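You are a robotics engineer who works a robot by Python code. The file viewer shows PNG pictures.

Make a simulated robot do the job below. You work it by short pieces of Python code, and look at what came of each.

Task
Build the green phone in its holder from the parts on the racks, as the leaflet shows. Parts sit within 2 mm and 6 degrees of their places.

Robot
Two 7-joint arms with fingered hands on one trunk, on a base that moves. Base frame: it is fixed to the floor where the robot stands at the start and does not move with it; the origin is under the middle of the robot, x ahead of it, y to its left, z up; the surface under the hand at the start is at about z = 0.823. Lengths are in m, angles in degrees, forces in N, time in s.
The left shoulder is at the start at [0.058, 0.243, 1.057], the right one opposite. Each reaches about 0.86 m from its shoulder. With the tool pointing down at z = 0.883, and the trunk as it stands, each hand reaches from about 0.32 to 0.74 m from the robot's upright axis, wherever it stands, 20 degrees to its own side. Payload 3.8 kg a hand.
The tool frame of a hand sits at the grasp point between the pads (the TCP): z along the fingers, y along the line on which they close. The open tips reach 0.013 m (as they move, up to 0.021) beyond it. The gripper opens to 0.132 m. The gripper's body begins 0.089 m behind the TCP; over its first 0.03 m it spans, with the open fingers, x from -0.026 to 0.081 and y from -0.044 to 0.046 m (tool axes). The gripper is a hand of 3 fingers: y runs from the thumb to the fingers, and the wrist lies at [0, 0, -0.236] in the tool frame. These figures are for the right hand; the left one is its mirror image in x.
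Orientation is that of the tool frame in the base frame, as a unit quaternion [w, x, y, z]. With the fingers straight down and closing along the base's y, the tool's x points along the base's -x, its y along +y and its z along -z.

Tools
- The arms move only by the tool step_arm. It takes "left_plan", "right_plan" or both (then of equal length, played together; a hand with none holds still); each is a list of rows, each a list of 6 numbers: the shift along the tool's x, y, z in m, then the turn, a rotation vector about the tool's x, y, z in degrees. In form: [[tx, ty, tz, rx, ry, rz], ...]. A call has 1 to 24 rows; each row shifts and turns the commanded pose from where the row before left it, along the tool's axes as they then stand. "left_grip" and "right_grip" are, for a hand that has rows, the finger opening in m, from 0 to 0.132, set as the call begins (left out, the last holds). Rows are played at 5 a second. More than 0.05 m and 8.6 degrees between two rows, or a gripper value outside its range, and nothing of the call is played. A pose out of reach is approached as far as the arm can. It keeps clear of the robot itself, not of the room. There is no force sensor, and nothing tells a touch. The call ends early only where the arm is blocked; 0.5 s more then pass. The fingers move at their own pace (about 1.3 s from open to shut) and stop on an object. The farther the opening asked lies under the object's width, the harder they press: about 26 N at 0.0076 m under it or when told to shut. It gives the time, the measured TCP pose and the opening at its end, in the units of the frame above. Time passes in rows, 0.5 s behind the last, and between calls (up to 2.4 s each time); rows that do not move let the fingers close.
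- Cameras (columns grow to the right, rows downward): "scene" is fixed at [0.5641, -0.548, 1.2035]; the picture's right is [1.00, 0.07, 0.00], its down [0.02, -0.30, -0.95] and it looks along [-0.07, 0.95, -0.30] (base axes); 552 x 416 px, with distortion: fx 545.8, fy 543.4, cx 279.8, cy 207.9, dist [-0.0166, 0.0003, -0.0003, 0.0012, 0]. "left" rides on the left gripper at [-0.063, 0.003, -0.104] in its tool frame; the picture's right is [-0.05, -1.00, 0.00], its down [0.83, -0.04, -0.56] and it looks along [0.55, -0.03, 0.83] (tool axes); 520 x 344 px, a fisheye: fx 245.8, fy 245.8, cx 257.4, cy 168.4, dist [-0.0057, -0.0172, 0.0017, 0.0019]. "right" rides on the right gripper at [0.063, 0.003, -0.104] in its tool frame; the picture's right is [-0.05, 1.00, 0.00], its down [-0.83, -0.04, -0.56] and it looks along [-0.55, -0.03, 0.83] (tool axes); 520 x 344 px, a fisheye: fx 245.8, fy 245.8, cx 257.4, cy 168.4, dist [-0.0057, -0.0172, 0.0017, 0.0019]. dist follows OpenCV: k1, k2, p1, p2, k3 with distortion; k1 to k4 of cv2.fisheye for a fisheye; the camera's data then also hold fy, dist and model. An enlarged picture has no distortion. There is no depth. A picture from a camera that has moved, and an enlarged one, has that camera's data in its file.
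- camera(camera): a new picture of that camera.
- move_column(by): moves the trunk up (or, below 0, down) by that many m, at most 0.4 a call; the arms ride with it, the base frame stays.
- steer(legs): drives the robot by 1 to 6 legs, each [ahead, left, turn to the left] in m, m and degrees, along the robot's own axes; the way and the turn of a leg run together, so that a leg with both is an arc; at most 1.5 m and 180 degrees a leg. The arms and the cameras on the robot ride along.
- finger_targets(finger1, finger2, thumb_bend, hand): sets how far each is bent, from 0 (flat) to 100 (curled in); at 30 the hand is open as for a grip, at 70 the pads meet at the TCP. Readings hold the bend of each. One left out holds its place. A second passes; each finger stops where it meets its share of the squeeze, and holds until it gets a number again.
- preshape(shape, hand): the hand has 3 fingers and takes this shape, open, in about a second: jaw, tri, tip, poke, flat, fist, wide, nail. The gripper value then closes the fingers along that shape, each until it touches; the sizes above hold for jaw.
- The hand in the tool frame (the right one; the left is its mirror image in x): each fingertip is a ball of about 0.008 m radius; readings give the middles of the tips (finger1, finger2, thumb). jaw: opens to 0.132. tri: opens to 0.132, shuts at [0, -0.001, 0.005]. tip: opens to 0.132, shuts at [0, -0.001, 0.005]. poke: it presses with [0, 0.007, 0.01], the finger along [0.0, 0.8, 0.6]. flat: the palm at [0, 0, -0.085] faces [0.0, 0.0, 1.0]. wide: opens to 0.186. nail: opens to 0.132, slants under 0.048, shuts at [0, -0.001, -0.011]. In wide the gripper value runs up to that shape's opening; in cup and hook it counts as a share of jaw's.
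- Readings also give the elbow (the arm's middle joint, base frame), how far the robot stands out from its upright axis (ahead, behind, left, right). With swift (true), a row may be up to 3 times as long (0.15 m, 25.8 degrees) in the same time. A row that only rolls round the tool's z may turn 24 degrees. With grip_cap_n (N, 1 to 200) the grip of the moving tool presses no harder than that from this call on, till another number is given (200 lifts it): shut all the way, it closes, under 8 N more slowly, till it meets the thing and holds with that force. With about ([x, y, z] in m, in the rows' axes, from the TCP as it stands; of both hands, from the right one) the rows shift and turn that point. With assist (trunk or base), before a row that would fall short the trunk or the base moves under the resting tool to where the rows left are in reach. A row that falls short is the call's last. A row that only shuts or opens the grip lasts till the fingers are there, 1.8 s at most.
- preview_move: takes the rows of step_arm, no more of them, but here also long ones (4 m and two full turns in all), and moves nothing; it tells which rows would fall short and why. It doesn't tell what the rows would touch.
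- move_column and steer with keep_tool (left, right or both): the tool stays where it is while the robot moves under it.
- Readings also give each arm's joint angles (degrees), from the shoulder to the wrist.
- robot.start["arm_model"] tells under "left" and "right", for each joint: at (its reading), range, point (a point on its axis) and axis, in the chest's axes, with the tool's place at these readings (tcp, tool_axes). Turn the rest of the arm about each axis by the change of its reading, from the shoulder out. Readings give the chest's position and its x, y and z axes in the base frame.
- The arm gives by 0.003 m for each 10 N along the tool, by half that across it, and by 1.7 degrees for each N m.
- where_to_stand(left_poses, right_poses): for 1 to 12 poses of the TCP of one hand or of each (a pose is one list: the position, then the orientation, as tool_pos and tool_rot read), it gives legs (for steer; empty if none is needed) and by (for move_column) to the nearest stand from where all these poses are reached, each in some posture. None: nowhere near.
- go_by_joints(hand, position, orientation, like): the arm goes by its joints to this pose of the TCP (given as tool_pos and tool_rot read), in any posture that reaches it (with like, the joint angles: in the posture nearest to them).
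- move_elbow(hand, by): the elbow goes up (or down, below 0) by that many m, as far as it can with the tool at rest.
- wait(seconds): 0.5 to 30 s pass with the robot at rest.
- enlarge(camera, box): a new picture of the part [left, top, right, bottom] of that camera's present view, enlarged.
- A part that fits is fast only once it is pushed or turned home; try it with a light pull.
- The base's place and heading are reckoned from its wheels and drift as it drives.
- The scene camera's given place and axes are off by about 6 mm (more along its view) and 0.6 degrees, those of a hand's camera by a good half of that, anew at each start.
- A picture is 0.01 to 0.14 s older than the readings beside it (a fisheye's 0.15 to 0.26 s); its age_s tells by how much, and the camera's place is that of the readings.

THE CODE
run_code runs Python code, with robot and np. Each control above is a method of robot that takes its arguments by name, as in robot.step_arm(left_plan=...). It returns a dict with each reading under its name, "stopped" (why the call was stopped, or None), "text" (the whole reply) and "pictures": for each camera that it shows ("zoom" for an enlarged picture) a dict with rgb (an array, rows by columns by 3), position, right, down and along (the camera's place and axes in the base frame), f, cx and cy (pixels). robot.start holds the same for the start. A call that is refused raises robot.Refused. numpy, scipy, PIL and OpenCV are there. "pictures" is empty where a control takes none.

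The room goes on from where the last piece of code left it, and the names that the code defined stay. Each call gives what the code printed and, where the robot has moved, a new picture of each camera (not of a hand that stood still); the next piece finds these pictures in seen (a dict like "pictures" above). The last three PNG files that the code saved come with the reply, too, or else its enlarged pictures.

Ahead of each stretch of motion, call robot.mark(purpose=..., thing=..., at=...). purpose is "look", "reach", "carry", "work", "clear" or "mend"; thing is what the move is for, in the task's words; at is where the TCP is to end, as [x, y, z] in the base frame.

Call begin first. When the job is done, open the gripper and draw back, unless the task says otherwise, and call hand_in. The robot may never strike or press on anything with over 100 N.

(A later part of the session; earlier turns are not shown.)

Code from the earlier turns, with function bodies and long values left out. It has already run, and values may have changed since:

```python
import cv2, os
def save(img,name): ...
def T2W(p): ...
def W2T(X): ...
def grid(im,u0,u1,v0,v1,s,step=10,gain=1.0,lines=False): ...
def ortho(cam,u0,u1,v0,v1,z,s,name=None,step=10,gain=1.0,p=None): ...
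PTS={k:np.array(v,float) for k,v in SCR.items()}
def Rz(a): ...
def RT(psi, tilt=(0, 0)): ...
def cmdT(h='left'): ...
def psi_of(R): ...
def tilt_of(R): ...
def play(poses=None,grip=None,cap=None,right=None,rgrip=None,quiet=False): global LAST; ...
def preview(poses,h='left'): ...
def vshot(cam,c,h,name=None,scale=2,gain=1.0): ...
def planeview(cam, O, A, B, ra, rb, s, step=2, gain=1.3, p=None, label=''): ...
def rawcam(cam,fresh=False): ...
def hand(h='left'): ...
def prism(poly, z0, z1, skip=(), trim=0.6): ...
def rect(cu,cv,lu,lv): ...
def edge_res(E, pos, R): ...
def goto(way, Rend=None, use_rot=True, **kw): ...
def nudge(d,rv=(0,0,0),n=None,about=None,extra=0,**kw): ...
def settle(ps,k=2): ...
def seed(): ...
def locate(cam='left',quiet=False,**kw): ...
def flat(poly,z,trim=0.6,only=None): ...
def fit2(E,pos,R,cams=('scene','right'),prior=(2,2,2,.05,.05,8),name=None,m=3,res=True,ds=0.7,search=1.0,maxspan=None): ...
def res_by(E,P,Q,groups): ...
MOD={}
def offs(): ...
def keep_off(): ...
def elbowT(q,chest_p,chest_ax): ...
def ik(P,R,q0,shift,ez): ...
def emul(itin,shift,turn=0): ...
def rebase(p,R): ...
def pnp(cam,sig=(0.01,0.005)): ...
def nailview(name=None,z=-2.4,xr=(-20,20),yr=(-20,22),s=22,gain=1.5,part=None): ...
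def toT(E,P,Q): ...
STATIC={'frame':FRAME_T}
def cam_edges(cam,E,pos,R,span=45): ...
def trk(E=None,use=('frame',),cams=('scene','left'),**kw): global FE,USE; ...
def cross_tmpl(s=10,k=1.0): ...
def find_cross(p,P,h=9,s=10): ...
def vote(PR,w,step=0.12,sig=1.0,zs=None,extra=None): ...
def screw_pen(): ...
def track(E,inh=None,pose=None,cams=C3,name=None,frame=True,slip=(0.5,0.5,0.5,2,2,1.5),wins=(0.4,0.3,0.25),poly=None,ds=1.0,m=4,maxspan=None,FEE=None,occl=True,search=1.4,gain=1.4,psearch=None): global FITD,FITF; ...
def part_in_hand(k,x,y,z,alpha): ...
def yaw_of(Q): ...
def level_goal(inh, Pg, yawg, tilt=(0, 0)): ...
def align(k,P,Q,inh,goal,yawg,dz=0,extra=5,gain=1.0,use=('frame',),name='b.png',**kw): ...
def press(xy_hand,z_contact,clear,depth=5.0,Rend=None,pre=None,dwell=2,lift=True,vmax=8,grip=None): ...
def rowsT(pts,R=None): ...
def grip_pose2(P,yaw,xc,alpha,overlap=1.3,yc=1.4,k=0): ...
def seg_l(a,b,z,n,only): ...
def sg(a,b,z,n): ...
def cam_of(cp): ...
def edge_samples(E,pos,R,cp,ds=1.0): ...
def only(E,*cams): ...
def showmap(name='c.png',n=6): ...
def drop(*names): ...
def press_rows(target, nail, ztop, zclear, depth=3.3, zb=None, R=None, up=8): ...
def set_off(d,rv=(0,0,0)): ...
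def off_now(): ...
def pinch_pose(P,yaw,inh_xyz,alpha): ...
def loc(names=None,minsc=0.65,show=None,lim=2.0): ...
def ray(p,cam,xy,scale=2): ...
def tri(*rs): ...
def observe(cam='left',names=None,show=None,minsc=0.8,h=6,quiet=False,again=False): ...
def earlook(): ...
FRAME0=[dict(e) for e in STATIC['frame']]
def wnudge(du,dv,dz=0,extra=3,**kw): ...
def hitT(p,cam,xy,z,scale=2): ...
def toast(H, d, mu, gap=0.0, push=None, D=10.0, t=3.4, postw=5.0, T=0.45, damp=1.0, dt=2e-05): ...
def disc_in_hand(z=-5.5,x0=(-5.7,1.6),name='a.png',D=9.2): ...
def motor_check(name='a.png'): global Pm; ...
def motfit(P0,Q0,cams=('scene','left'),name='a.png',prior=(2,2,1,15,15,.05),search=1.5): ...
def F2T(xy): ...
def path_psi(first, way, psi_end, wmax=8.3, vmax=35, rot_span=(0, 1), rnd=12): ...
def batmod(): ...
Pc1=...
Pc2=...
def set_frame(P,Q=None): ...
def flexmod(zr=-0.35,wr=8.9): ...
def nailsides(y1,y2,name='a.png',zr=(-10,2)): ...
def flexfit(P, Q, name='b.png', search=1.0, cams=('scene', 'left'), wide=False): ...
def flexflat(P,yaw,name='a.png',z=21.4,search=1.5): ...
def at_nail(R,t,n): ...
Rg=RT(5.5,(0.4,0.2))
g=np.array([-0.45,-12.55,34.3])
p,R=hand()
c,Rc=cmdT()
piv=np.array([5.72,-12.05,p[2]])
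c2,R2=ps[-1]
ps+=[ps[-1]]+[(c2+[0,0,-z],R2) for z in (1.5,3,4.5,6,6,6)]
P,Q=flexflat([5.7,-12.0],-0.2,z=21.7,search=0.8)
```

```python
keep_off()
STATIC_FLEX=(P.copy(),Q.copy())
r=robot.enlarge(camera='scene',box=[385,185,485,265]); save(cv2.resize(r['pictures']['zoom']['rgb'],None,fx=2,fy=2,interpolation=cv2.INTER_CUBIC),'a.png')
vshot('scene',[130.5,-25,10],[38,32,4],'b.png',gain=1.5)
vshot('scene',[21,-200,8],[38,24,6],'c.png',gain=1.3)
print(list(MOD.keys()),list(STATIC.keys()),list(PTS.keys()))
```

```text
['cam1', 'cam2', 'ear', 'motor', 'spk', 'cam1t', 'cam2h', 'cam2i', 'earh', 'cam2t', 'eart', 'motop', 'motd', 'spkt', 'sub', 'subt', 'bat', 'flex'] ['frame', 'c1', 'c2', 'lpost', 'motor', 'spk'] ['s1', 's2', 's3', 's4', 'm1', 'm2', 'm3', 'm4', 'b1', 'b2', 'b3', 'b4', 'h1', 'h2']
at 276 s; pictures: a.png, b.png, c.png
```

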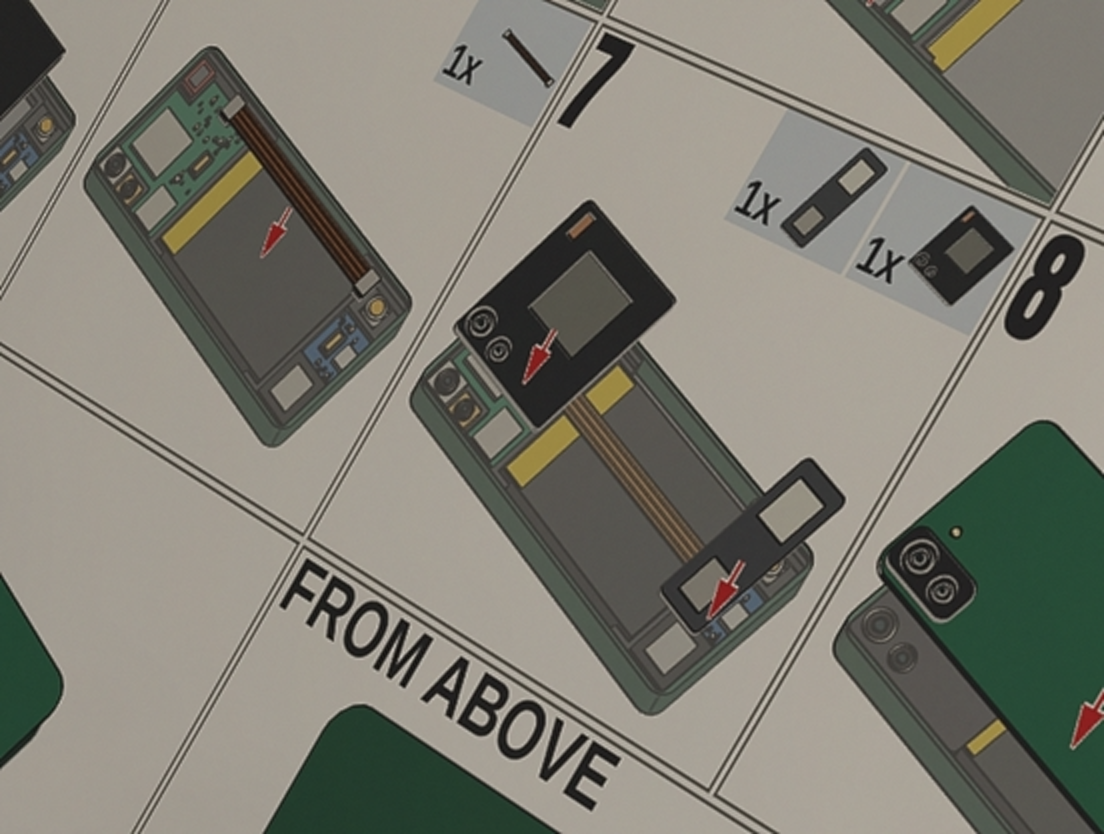

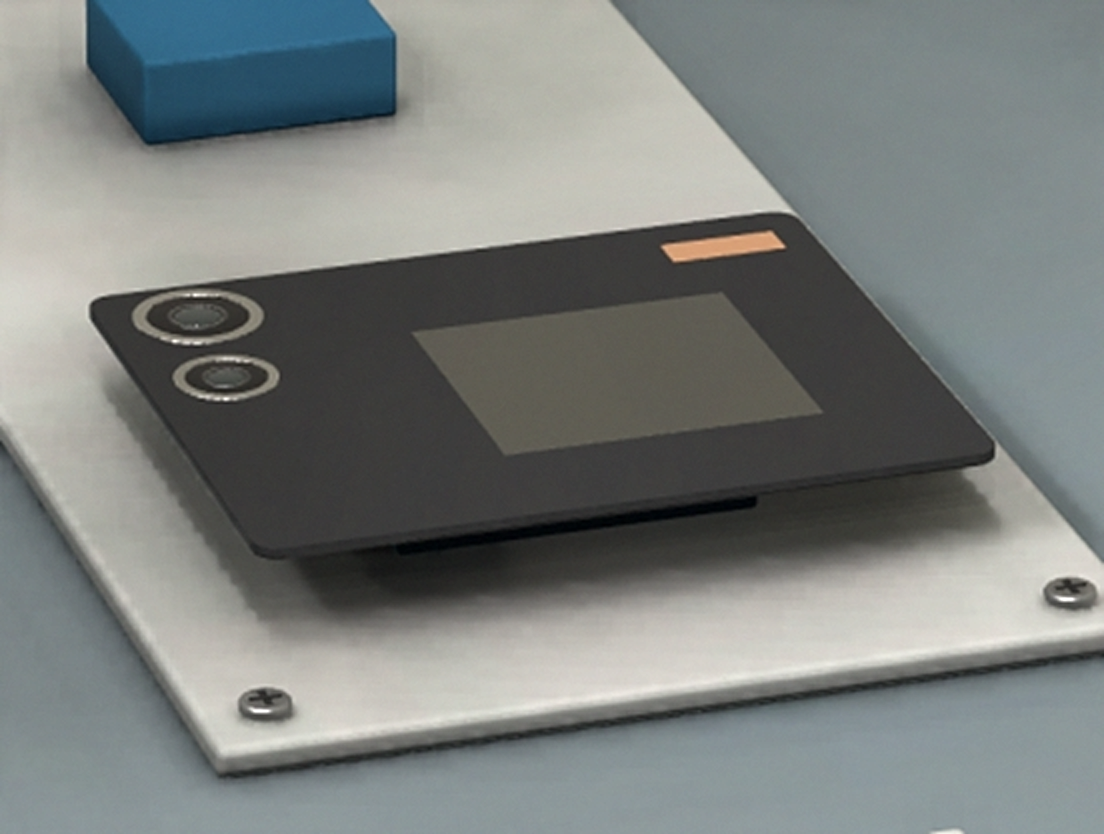

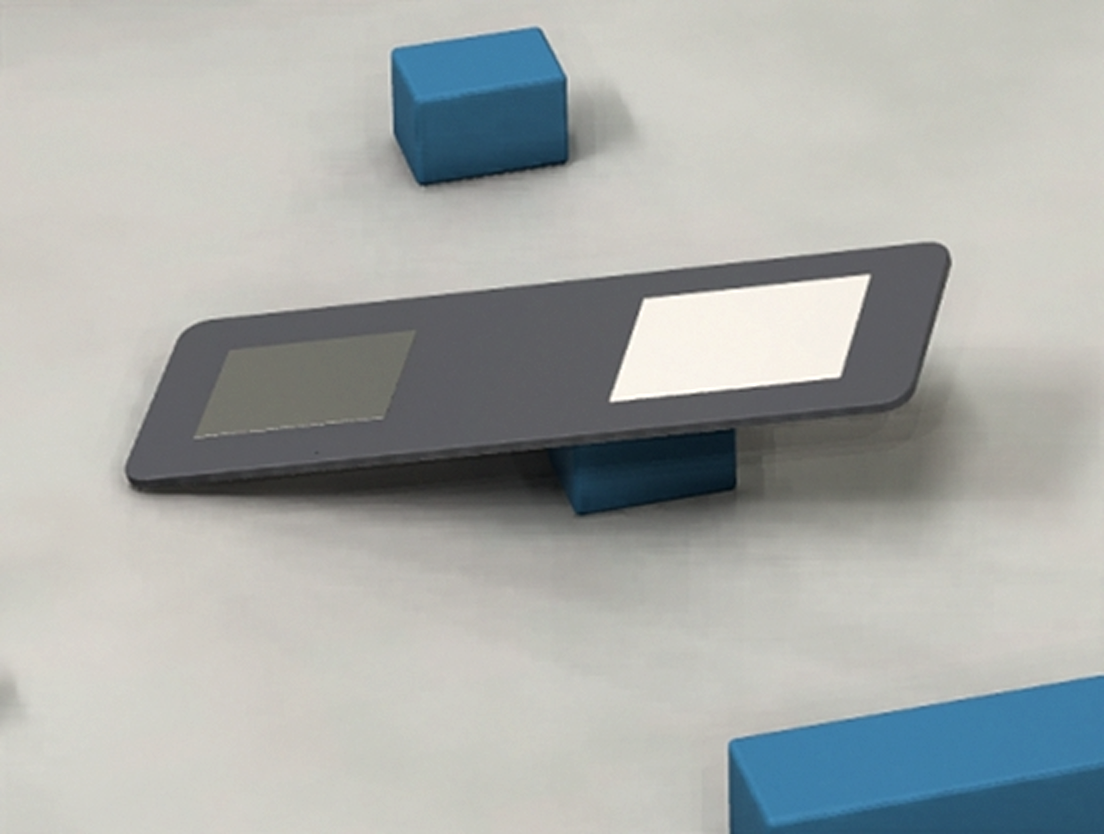

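```python
vf=(P+Q@[0,-56.15,0])[1]; print(vf)
im=planeview('scene',[0,vf,0],[1,0,0],[0,0,-1],(-4,16),(-27,-15),50,step=1,gain=2.6); save(im,'a.png')
# side views from the hand camera: plane of the +u face of each plug
ims=[]
for s in (1,-1):
    c_=P+Q@[5.15,s*52.85,0]
    ims.append(planeview('left',[c_[0],c_[1],0],[0,-1,0],[0,0,1],(-10,10),(14,26),50,step=1,gain=2.6))
save(np.vstack(ims),'b.png')
# ledge on the near side, seen by both cameras, drawn at z=21.5
_,i1=ortho('left',-38,-28,-80,-42,21.5,22); _,i2=ortho('scene',28,38,-80,-42,21.5,22); _,i3=ortho('left',28,38,-80,-42,21.5,22)
save(np.hstack([grid(i1,-38,-28,-80,-42,22,2,2.5),grid(i2,28,38,-80,-42,22,2,2.5),grid(i3,28,38,-80,-42,22,2,2.5)]),'c.png')
for e in FRAME0: print(np.round(e['a'],2),np.round(e['b'],2),np.round(e['n'],1),round(e['z0'],2),round(e['z1'],2))
```

```text
-68.23649078790432
[ 36.55 -72.96] [36.37 73.04] [1. 0. 0.] 23.3 23.3
[ 34.93 -72.96] [34.75 73.04] [-1. -0.  0.] 23.3 23.3
[-28.06  80.82] [27.94 80.88] [-0.  1.  0.] 23.3 23.3
[-28.06  79.12] [27.94 79.18] [ 0. -1.  0.] 23.3 23.3
[32.56 24.04] [32.5  76.04] [-1. -0.  0.] 21.5 21.5
[ 32.68 -75.96] [ 32.65 -47.96] [-1. -0.  0.] 21.5 21.5
[-30.06  78.09] [29.94 78.17] [ 0. -1.  0.] 21.5 21.5
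[28.12 18.03] [28.11 27.03] [1. 0. 0.] 16.33 16.33
[-36.29 -73.04] [-36.47  72.96] [-1. -0.  0.] 23.3 23.3
[-34.67 -73.04] [-34.85  72.96] [1. 0. 0.] 23.3 23.3
[-27.86 -80.88] [ 28.14 -80.82] [ 0. -1.  0.] 23.3 23.3
[-27.86 -79.18] [ 28.14 -79.12] [-0.  1.  0.] 23.3 23.3
[-32.54  23.96] [-32.6   75.96] [1. 0. 0.] 21.5 21.5
[-32.42 -76.04] [-32.45 -48.04] [1. 0. 0.] 21.5 21.5
[-29.86 -78.17] [ 30.14 -78.09] [-0.  1.  0.] 21.5 21.5
[-28.08  17.97] [-28.09  26.97] [-1. -0.  0.] 16.33 16.33
[-27.    31.94] [27. 32.] [-0.  1.  0.] 19.53 19.53
[-27.    29.25] [27.   29.31] [ 0. -1.  0.] 19.53 19.53
[-26.89 -55.07] [ 27.11 -55.01] [-0.  1.  0.] 19.53 19.53
[-26.89 -57.59] [ 27.11 -57.53] [ 0. -1.  0.] 19.53 19.53
[-26.89 -55.07] [ 27.11 -55.01] [-0.  1.  0.] 16.27 16.27
[-26.98  16.87] [27.02 16.93] [ 0. -1.  0.] 16.33 16.33
[-18.9  65. ] [-18.9  77. ] [-1.  0.  0.] 18.5 18.5
[-17.8  51. ] [-17.8  77. ] [1. 0. 0.] 18.5 18.5
[-31.   64.2] [-20.   64.2] [0. 1. 0.] 18.5 18.5
[-31.    62.95] [-22.    62.95] [ 0. -1.  0.] 18.5 18.5
[-31.    51.65] [-22.    51.65] [0. 1. 0.] 18.5 18.5
[-31.   50.5] [-19.   50.5] [ 0. -1.  0.] 18.5 18.5
[-21.3  52.5] [-21.3  62. ] [-1.  0.  0.] 18.5 18.5
[18.1 67.5] [18.1 77. ] [-1.  0.  0.] 18.5 18.5
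[19.2 68.7] [19.2 77. ] [1. 0. 0.] 18.5 18.5
[20. 68.] [31. 68.] [0. 1. 0.] 18.5 18.5
[19.  66.9] [31.  66.9] [ 0. -1.  0.] 18.5 18.5
at 276 s; pictures: a.png, b.png
```

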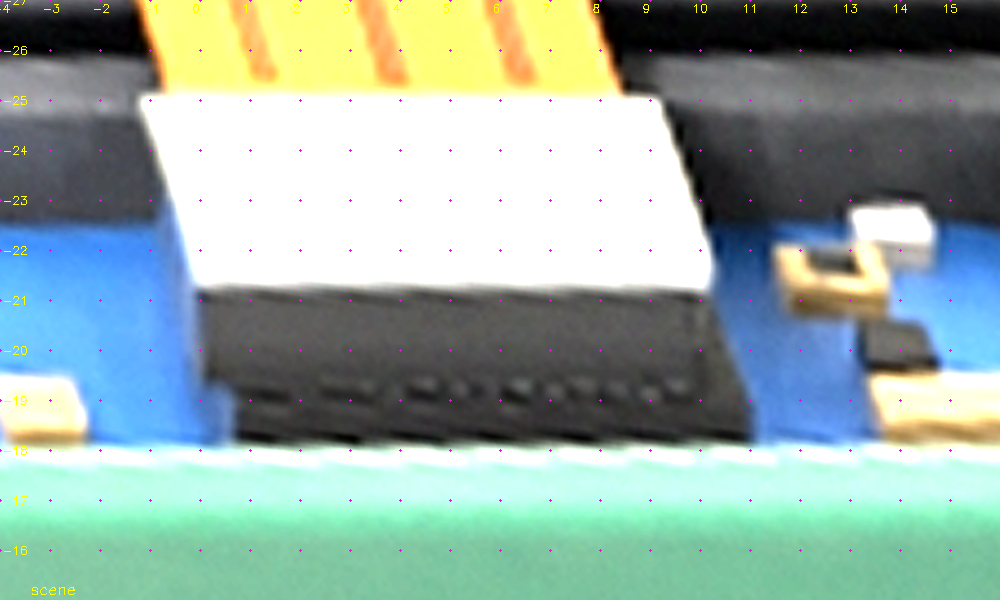

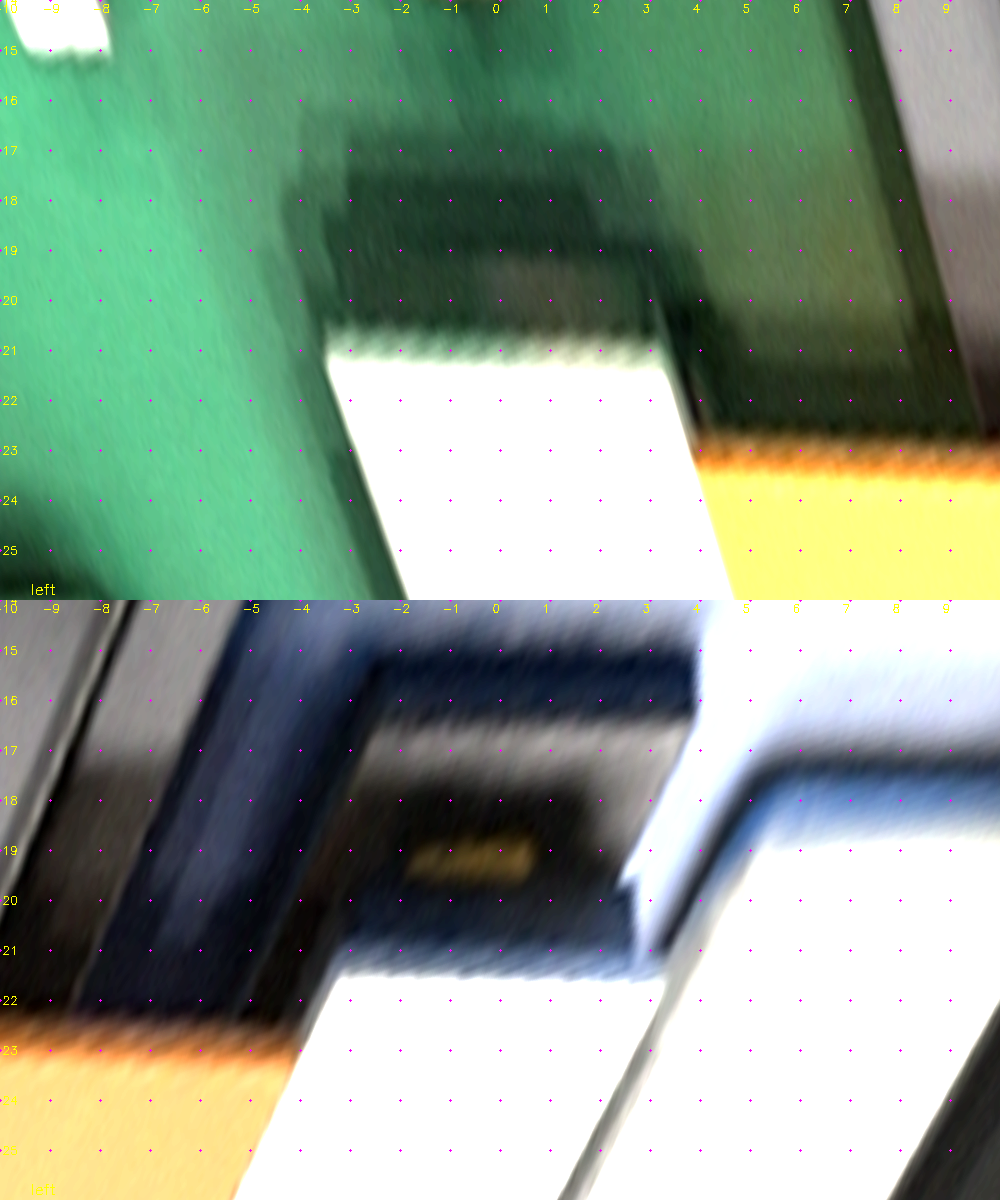

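```python
ortho('scene',90,172,-60,10,12.6,14,'a.png',step=5,gain=2.0)
locate('right')
try:
    ortho('right',90,172,-60,10,12.6,14,'b.png',step=5,gain=2.0)
except Exception as e: print(e)
print(W2T(rawcam('right')['position']))
```

```text
right located by ['s1', 's2', 's3', 's4', 'm2', 'h1'] res [0.01 0.03 0.02 0.04 0.03 0.01] vs seed [ 0.   -0.    0.01] [0.04 0.01 0.03]
[-268.3983 -505.6478  333.292 ]
at 276 s; pictures: a.png, b.png
```

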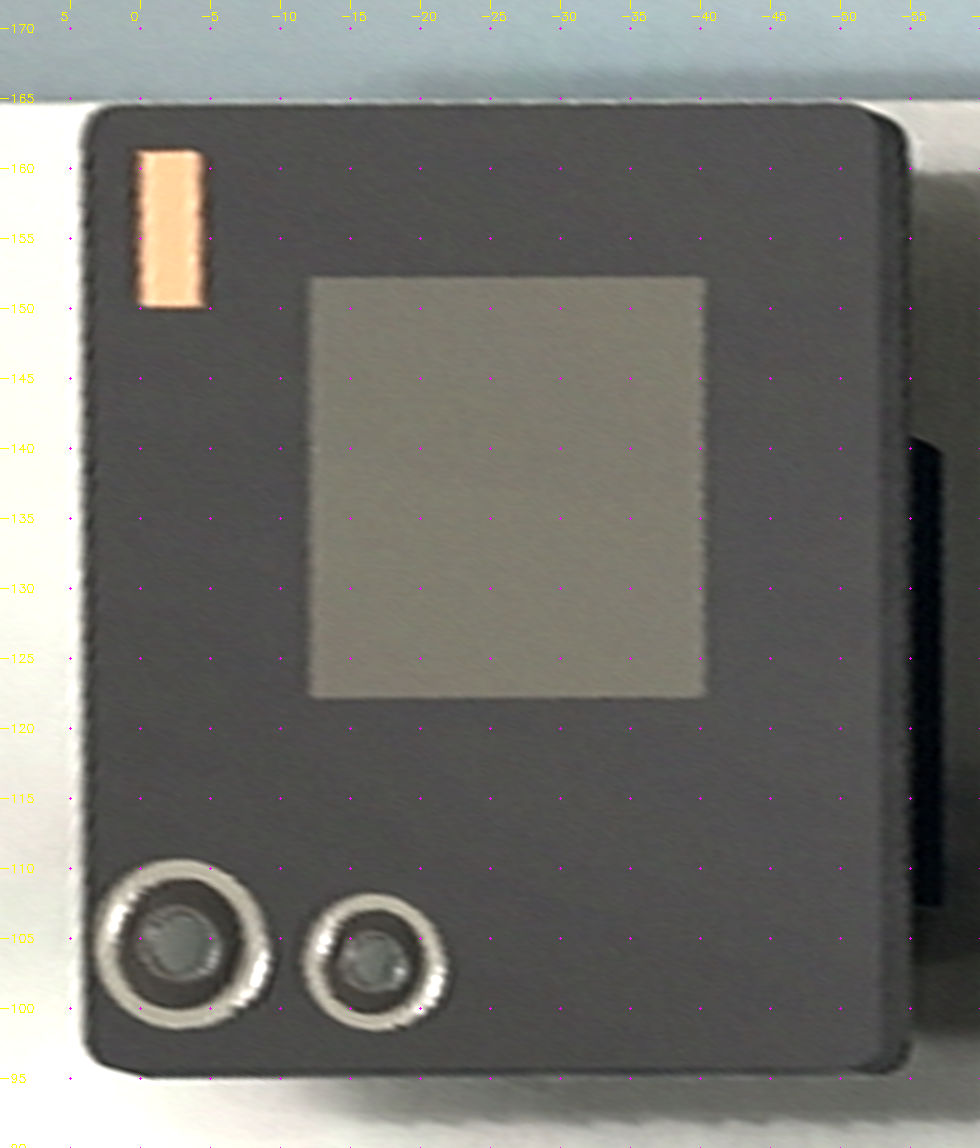

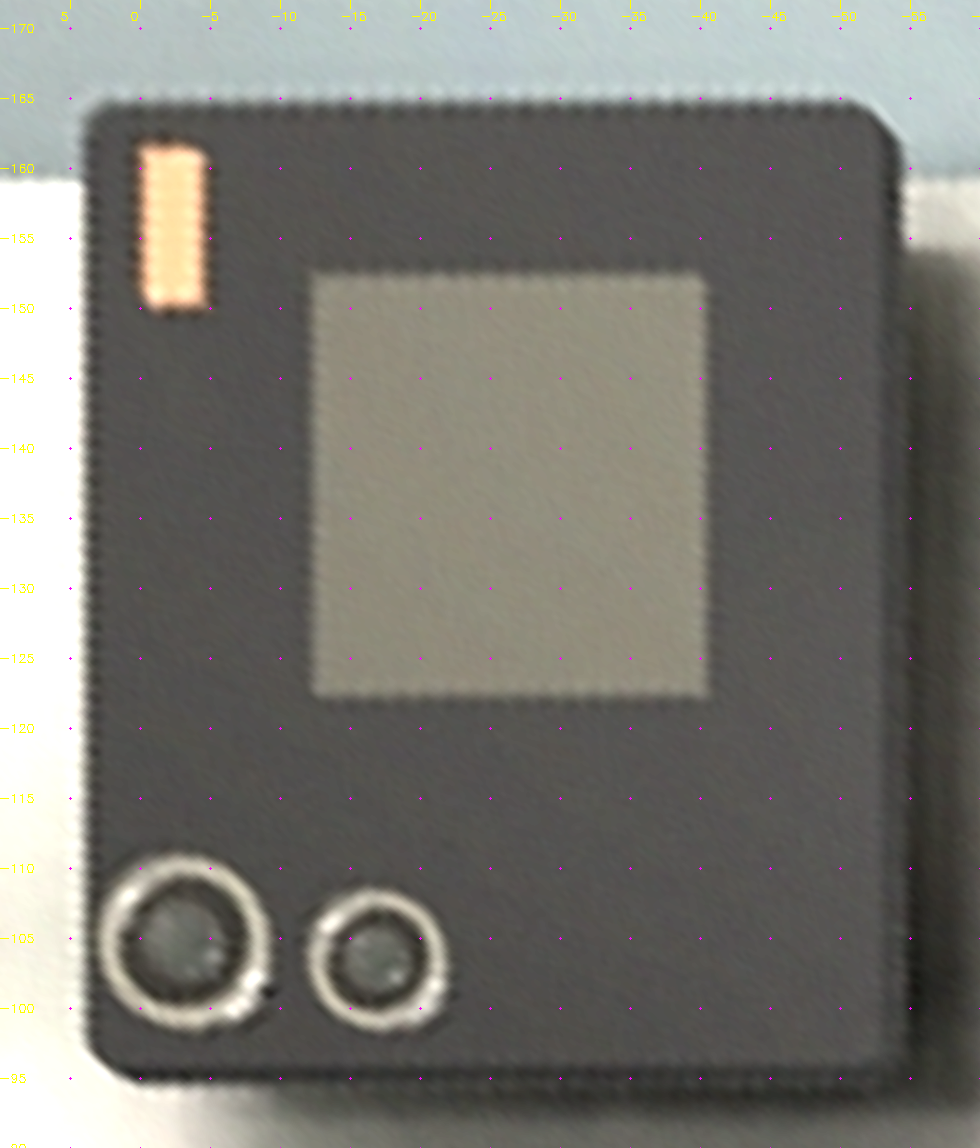

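```python
def rrect_edges(lu,lv,z0,z1,trim=4.0): return prism(rect(0,0,lu,lv),z0,z1,trim=trim)
UL,UW=68.9,56.8
E=rrect_edges(UL,UW,-1.0,0)+flat(rect(7.1,-1.95,30.0,28.3),0.0)+flat(rect(25.55,22.1,11.2,4.7),0.0)
P,Q,pics=fit2(E,[130.15,-24.3,12.65],np.eye(3),cams=('scene','right'),prior=(2,2,.3,.05,.05,3),name='a.png',maxspan=40,search=0)
edge_res(E,P,Q)
ortho('scene',85,180,-200,130,11.8,3.5,'b.png',step=20,gain=1.2)
```

```text
fit [129.98 -25.    12.81] yaw 0.29 tilt [0.17 0.06] [('scene', 109, 99), ('scene', 104, 104), ('scene', 131, 100), ('scene', 164, 152), ('right', 93, 47), ('right', 104, 98), ('right', 129, 69), ('right', 164, 139)]
0 [ 34.4 -24.4] [34.4 24.4] {'scene': (0.0, 69), 'right': (-0.0, 69)}
1 [30.4 28.4] [-30.4  28.4] {'scene': (-0.02, 87), 'right': (0.01, 87)}
2 [-34.4  24.4] [-34.4 -24.4] {'scene': (-0.07, 69), 'right': (0.12, 53)}
3 [-30.4 -28.4] [ 30.4 -28.4] {'scene': (0.01, 87), 'right': (0.2, 85)}
4 [ 22.1 -15.5] [22.1 11.6] {'scene': (-0.02, 38), 'right': (0.11, 38)}
5 [21.5 12.2] [-7.3 12.2] {'scene': (-0.01, 41), 'right': (0.01, 41)}
6 [-7.9 11.6] [ -7.9 -15.5] {'scene': (0.05, 38), 'right': (0.01, 38)}
7 [ -7.3 -16.1] [ 21.5 -16.1] {'scene': (-0.4, 41), 'right': (-0.37, 41)}
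8 [31.2 20.4] [31.2 23.8] {'scene': (-0.03, 5), 'right': (0.12, 5)}
9 [30.6 24.5] [20.6 24.5] {'scene': (-0.33, 14), 'right': (-0.24, 14)}
10 [20.  23.8] [20.  20.4] {'scene': (-0.08, 5), 'right': (0.0, 5)}
11 [20.6 19.8] [30.6 19.8] {'scene': (-0.2, 14), 'right': (-0.26, 14)}
at 276 s; pictures: a.png, b.png
```

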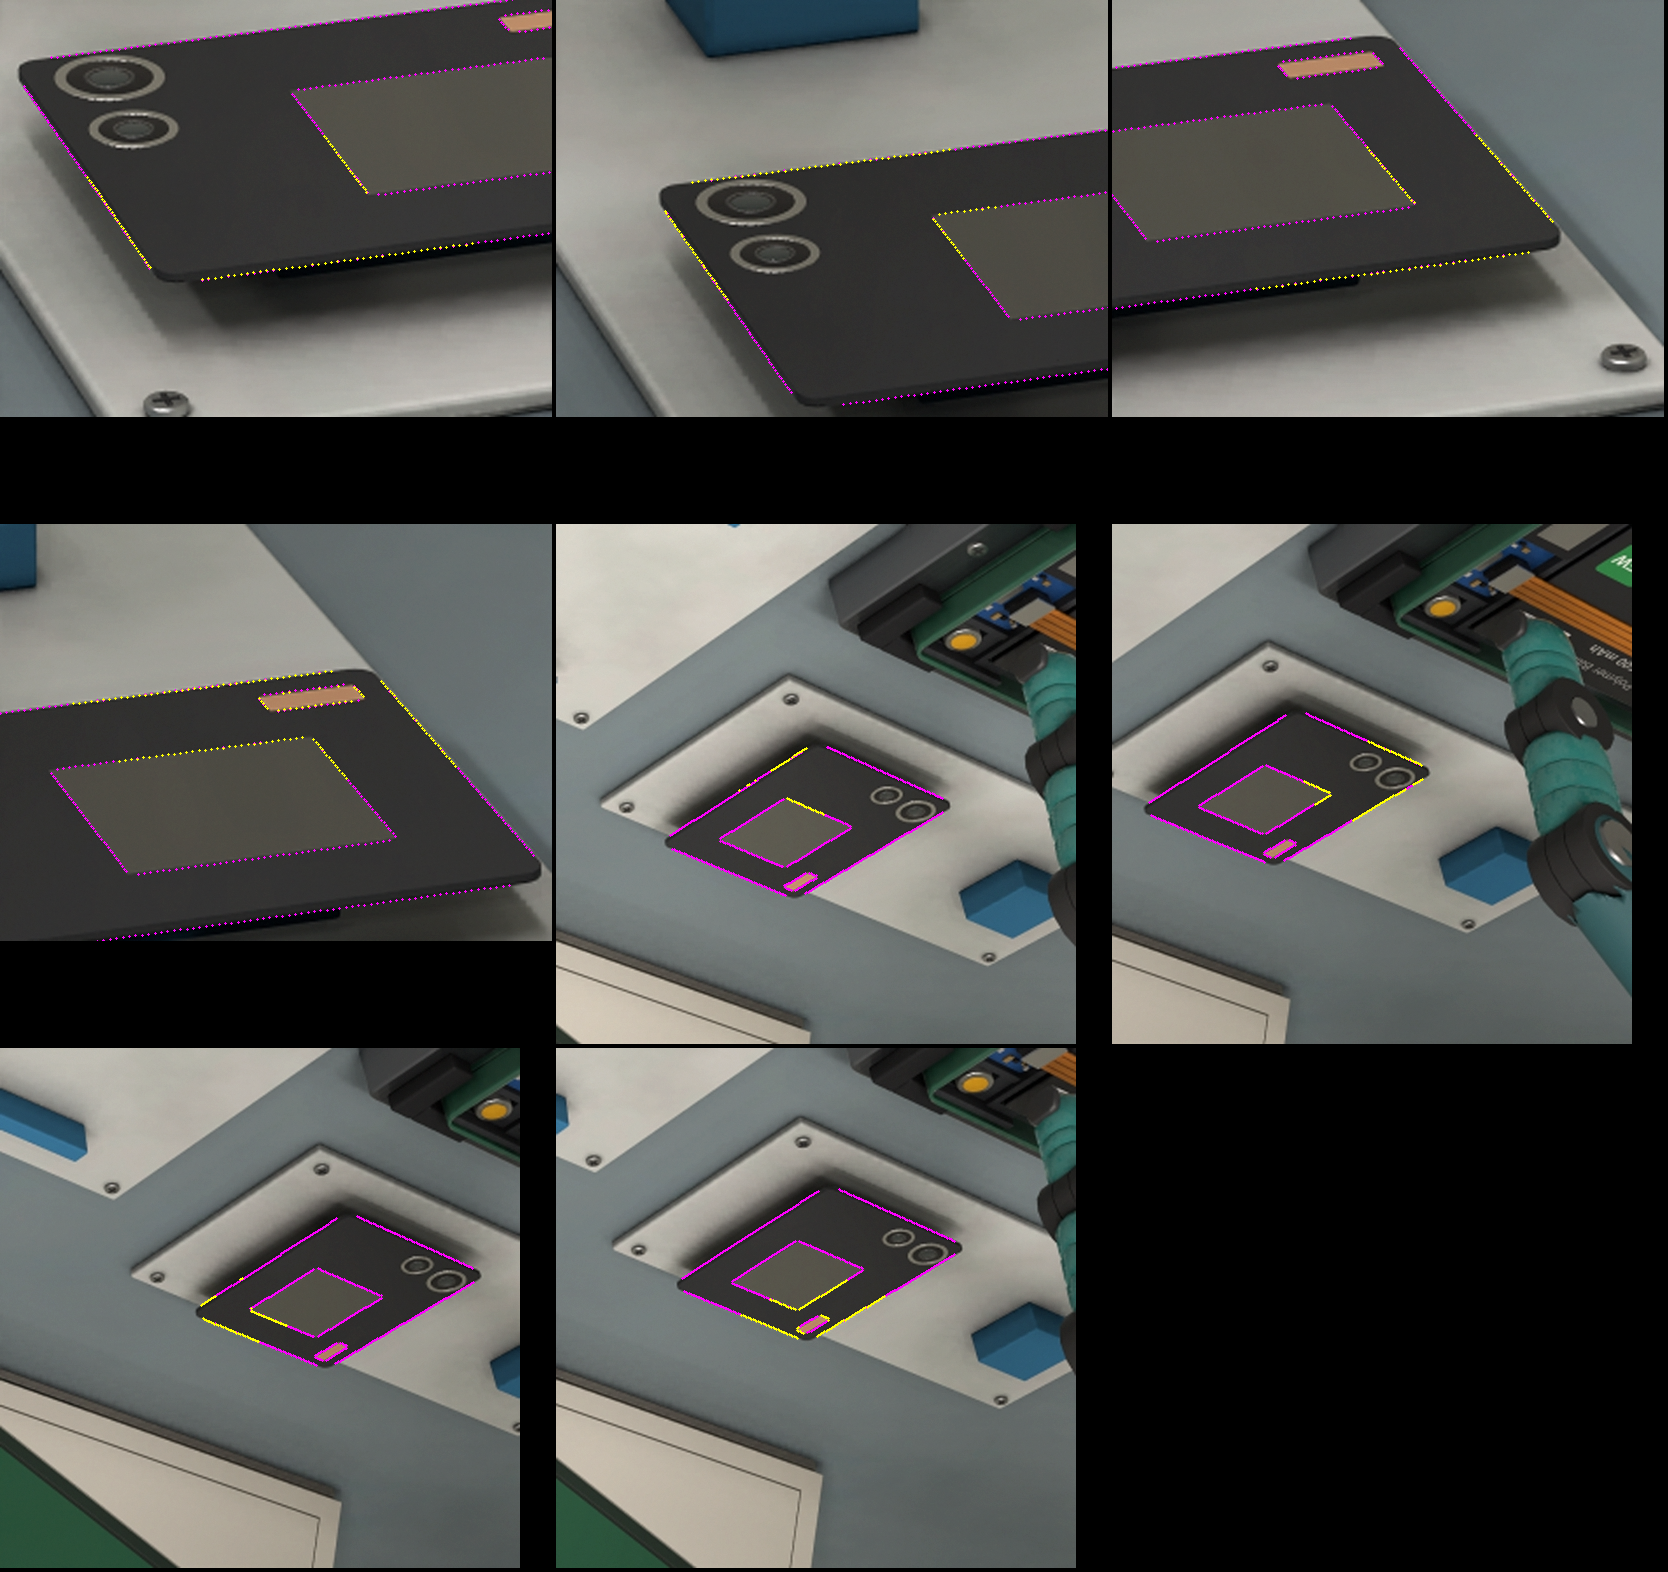

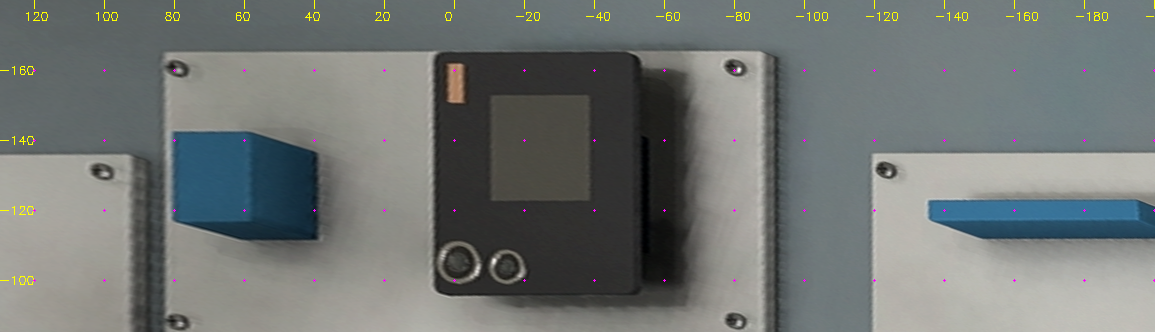

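```python
E=rrect_edges(UL,UW,-1.0,0)+flat(rect(7.1,-1.75,30.0,27.9),0.0)+flat(rect(25.55,22.1,11.15,4.15),0.0)
MOD['up']=E; PU,QU=P.copy(),Q.copy()
Rg=RT(0.3,(-0.5,0))
gu=np.array([PU[0]-0.5,PU[1]-1.0,9.9])
robot.mark(purpose='reach',thing='upper inner cover',at=T2W(gu).tolist())
ps=goto([[60,-19,46],[gu[0],gu[1],36],[gu[0],gu[1],20]],Rg,vmax=22)
ps=settle(ps,3); print(len(ps)); preview(ps)
play(ps,grip=53)
loc(lim=0.8)
P,Q,pics=fit2(E,PU,QU,cams=('scene','left','right'),prior=(2,2,1,.3,.3,3),name='a.png',maxspan=40,search=0)
edge_res(E,P,Q); print(hand()[0].round(2),psi_of(hand()[1]),tilt_of(hand()[1]),off_now())
```

```text
12
left t 278.1 meas [126.67 -28.77  21.19] psi 0.29 tilt [-0.66  0.23] | cmd [128.37 -23.12  21.55] psi 0.45 | w 0.053 stopped None
   tips [[-12.8, 34.3, -7.4], [12.1, 34.0, -7.8], [0.7, -35.9, -8.4]] bend [57.0, 57.0, 42.0] q [-40.7, 117.2, 56.1, 93.5, -71.1, 73.1, -53.0]
weak screws [] dropped []
left located by ['s4', 'm1', 'm2', 'm3', 'b2', 'h1'] res [0.01 0.03 0.02 0.02 0.02 0.  ] vs seed [0.19 0.01 0.03] [ 0.38 -0.27  0.2 ]
fit [129.94 -24.94  12.78] yaw 0.04 tilt [ 0.16 -0.04] [('scene', 108, 93), ('scene', 105, 105), ('scene', 99, 89), ('scene', 85, 68), ('left', 108, 99), ('left', 95, 69), ('left', 129, 91), ('left', 144, 91), ('right', 108, 54), ('right', 101, 86), ('right', 69, 36), ('right', 155, 151)]
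0 [ 34.4 -24.4] [34.4 24.4] {'scene': (0.02, 57), 'left': (-0.04, 65), 'right': (-0.0, 34)}
1 [30.4 28.4] [-30.4  28.4] {'scene': (-0.01, 71), 'left': (0.17, 61), 'right': (-0.01, 87)}
2 [-34.4  24.4] [-34.4 -24.4] {'scene': (-0.1, 69), 'left': (-0.01, 69), 'right': (0.11, 65)}
3 [-30.4 -28.4] [ 30.4 -28.4] {'scene': (-0.02, 87), 'left': (-0.04, 87), 'right': (0.12, 85)}
4 [ 22.1 -15.1] [22.1 11.6] {'scene': (0.11, 12), 'left': (-0.09, 38), 'right': (0.12, 20)}
5 [21.5 12.2] [-7.3 12.2] {'scene': (-0.01, 28), 'left': (-0.02, 41), 'right': (-0.01, 41)}
6 [-7.9 11.6] [ -7.9 -15.1] {'scene': (-0.02, 38), 'left': (0.04, 38), 'right': (-0.11, 38)}
7 [ -7.3 -15.7] [ 21.5 -15.7] {'scene': (0.1, 26), 'left': (0.12, 41), 'right': (0.12, 27)}
8 [31.1 20.6] [31.1 23.6] {'scene': (-0.24, 1), 'left': (-0.07, 4), 'right': (0.06, 4)}
9 [30.5 24.2] [20.6 24.2] {'scene': (-0.09, 3), 'left': (0.04, 14), 'right': (-0.01, 14)}
10 [20.  23.6] [20.  20.6] {'scene': (-0.24, 1), 'left': (-0.06, 4), 'right': (-0.0, 4)}
11 [20.6 20. ] [30.5 20. ] {'scene': (-0.05, 4), 'left': (-0.18, 14), 'right': (0.14, 14)}
[129.27 -26.37  19.9 ] 0.3228520836165646 [-0.4855  0.1891] (array([ 0.9 , -3.26, -1.66]), array([-0.07,  0.2 , -0.13]))
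at 278 s; pictures: scene, left
```

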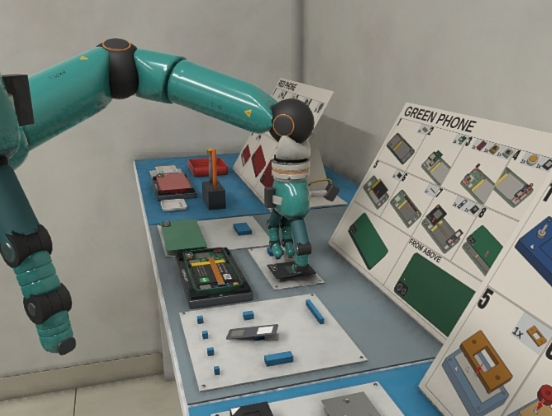

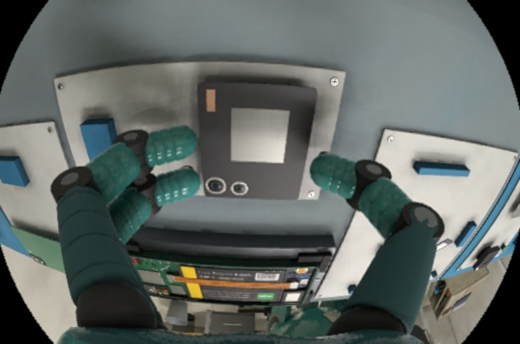

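```python
PU,QU=P.copy(),Q.copy()
E=rrect_edges(UL-0.05,UW+0.05,-1.0,0)+flat(rect(7.05,-1.8,29.95,28.0),0.0)+flat(rect(25.55,22.15,11.05,4.1),0.0); MOD['up']=E
Rg=RT(0.0,(-0.5,0)); gu=np.array([PU[0]-0.5,PU[1]-0.9,9.85])
ps=settle(goto([gu],Rg,vmax=4),3); play(ps)
loc(lim=0.8); p,R=hand(); print(p.round(2),psi_of(R),tilt_of(R),(R.T@(PU-p)).round(2))
def sideview(x,yr,zr=(-12,6),cam='left',s=40,gain=2.2):
    p,R=hand(); ex,ey,ez=R.T
    return planeview(cam,p+ex*x,ey,-ez,yr,(-zr[1],-zr[0]),s,step=1,gain=gain,label='x=%g right=y, down=-z'%x)
save(np.hstack([sideview(-4.0,(-42,-24)),sideview(-16.3,(24,42))]),'a.png')
vshot('scene',p+R@[0,-31,0],7,'b.png',gain=2.0)
vshot('scene',p+R@[12,31,0],7,'c.png',gain=2.0)
```

```text
left t 279.6 meas [125.52 -25.88  10.59] psi 0.29 tilt [-0.74 -0.22] | cmd [128.54 -22.59  11.51] psi 0.13 | w 0.053 stopped None
   tips [[-12.8, 34.3, -7.4], [12.1, 34.0, -7.8], [0.7, -35.9, -8.4]] bend [57.0, 57.0, 42.0] q [-46.5, 116.8, 61.0, 94.0, -72.6, 71.6, -52.6]
weak screws [] dropped []
left located by ['s4', 'm1', 'm2', 'm3', 'b2', 'h1'] res [0.02 0.02 0.03 0.01 0.01 0.02] vs seed [-0.33 -0.22  0.18] [-0.45  0.66  0.5 ]
[129.21 -25.86   9.44] 0.2675672751749891 [-0.5644 -0.3287] [-0.76  0.88 -3.34]
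at 280 s; pictures: scene, left, a.png, b.png, c.png
```

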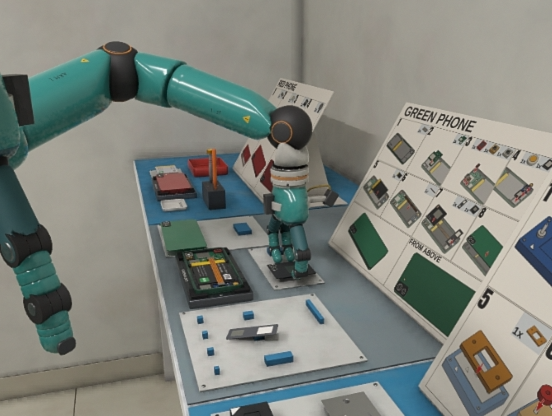

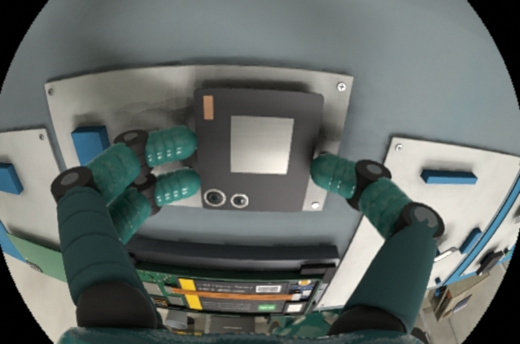

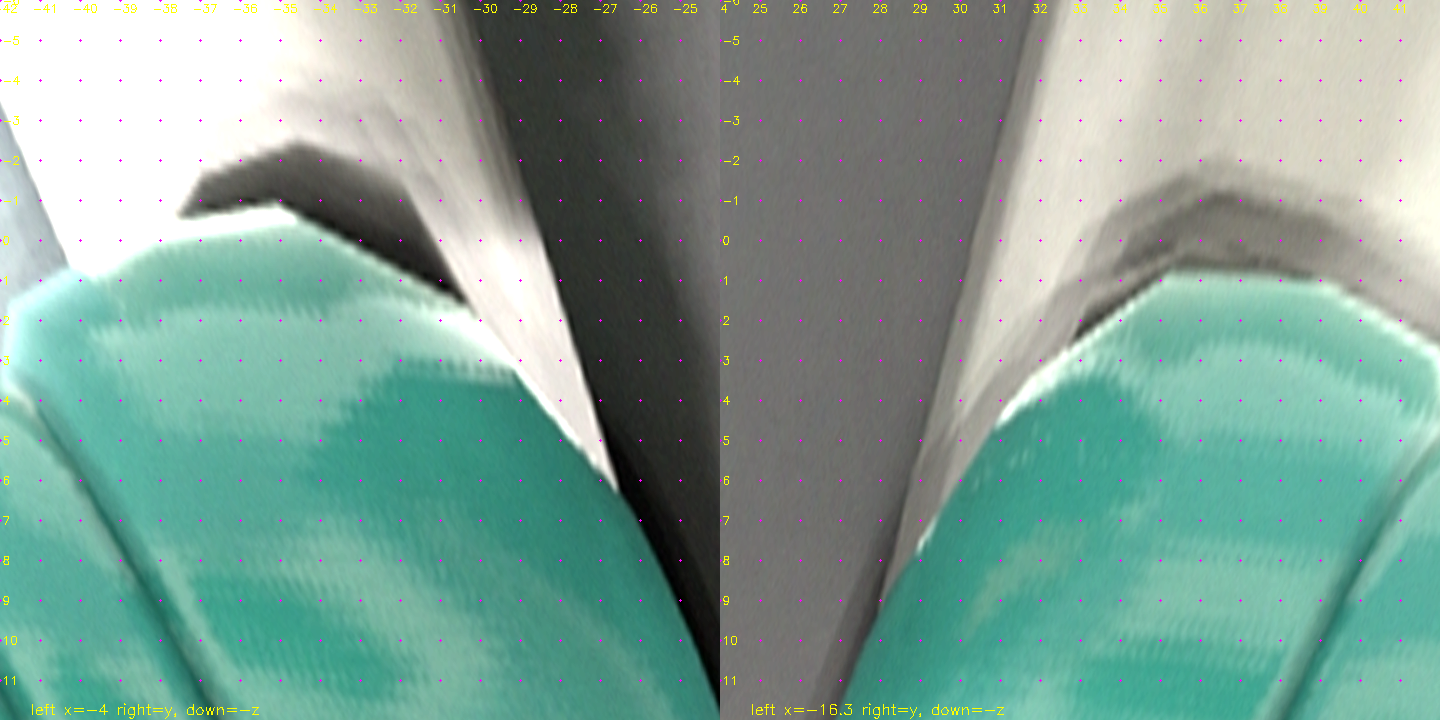

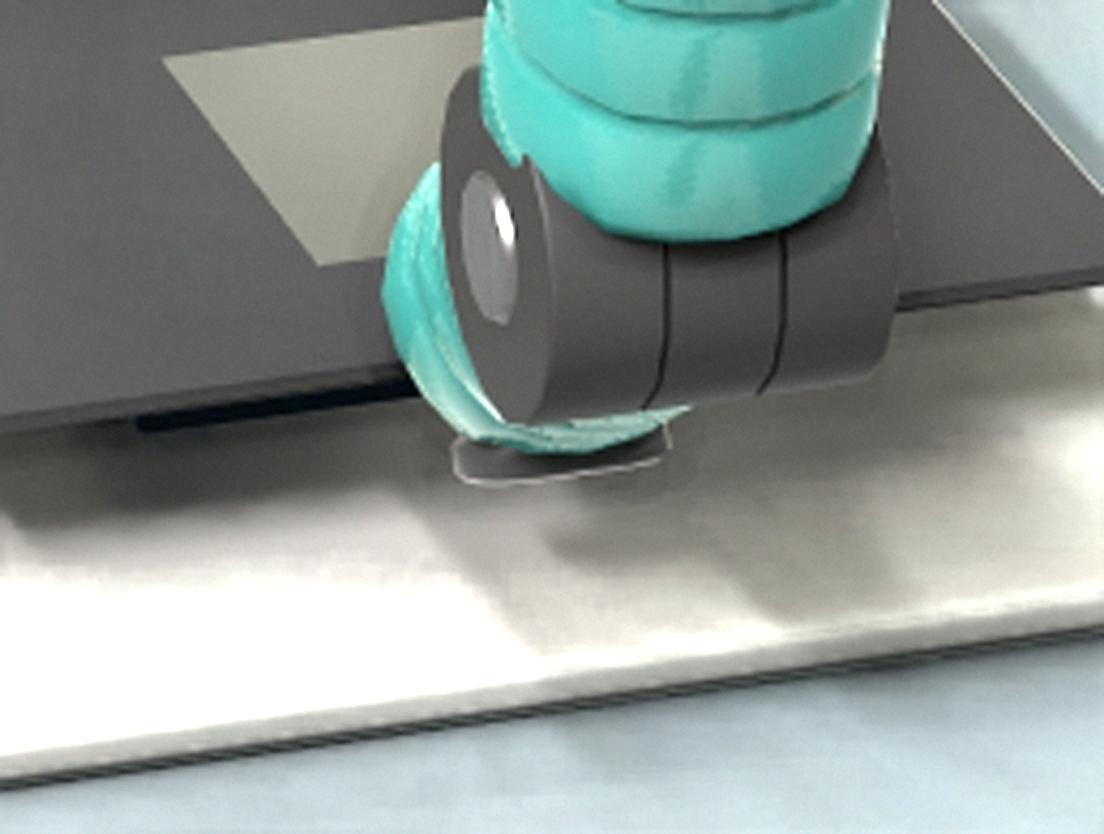

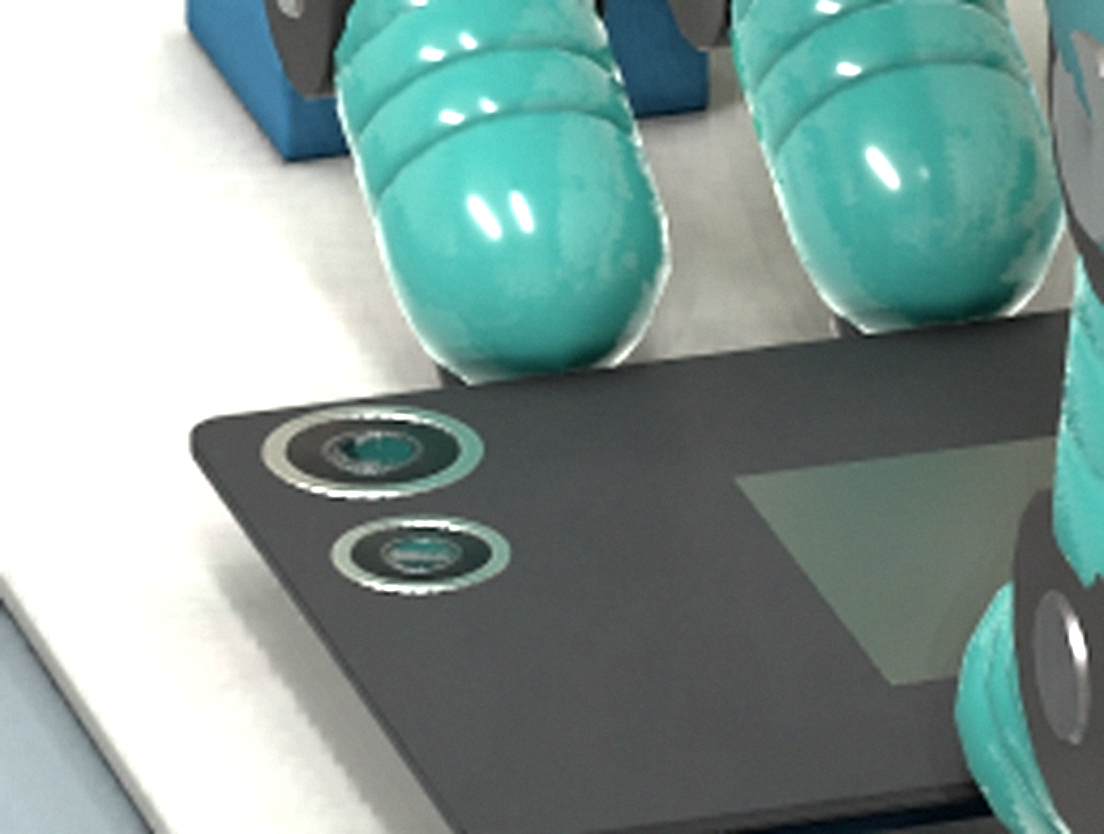

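```python
nudge([0,0,0.9],n=1,extra=2)
loc(lim=0.8); p,R=hand(); print(p.round(2),psi_of(R),tilt_of(R),(R.T@(PU-p)).round(2))
```

```text
left t 280.3 meas [126.46 -27.63  12.09] psi 0.29 tilt [-0.74 -0.22] | cmd [128.54 -22.59  12.41] psi 0.13 | w 0.053 stopped None
   tips [[-12.8, 34.3, -7.4], [12.1, 34.0, -7.8], [0.7, -35.9, -8.4]] bend [57.0, 57.0, 42.0] q [-46.4, 116.7, 61.0, 94.0, -72.6, 71.8, -52.6]
weak screws [] dropped []
left located by ['s4', 'm1', 'm2', 'm3', 'b2', 'h1'] res [0.01 0.02 0.02 0.01 0.   0.01] vs seed [-0.03 -0.02 -0.03] [ 0.15  0.2  -0.23]
[129.23 -26.04  10.62] 0.25278849128236985 [-0.5943 -0.357 ] [-0.74  1.07 -2.17]
at 280 s; pictures: scene, 4215_zoom.png, 4216_zoom.png, 4217_zoom.png
```

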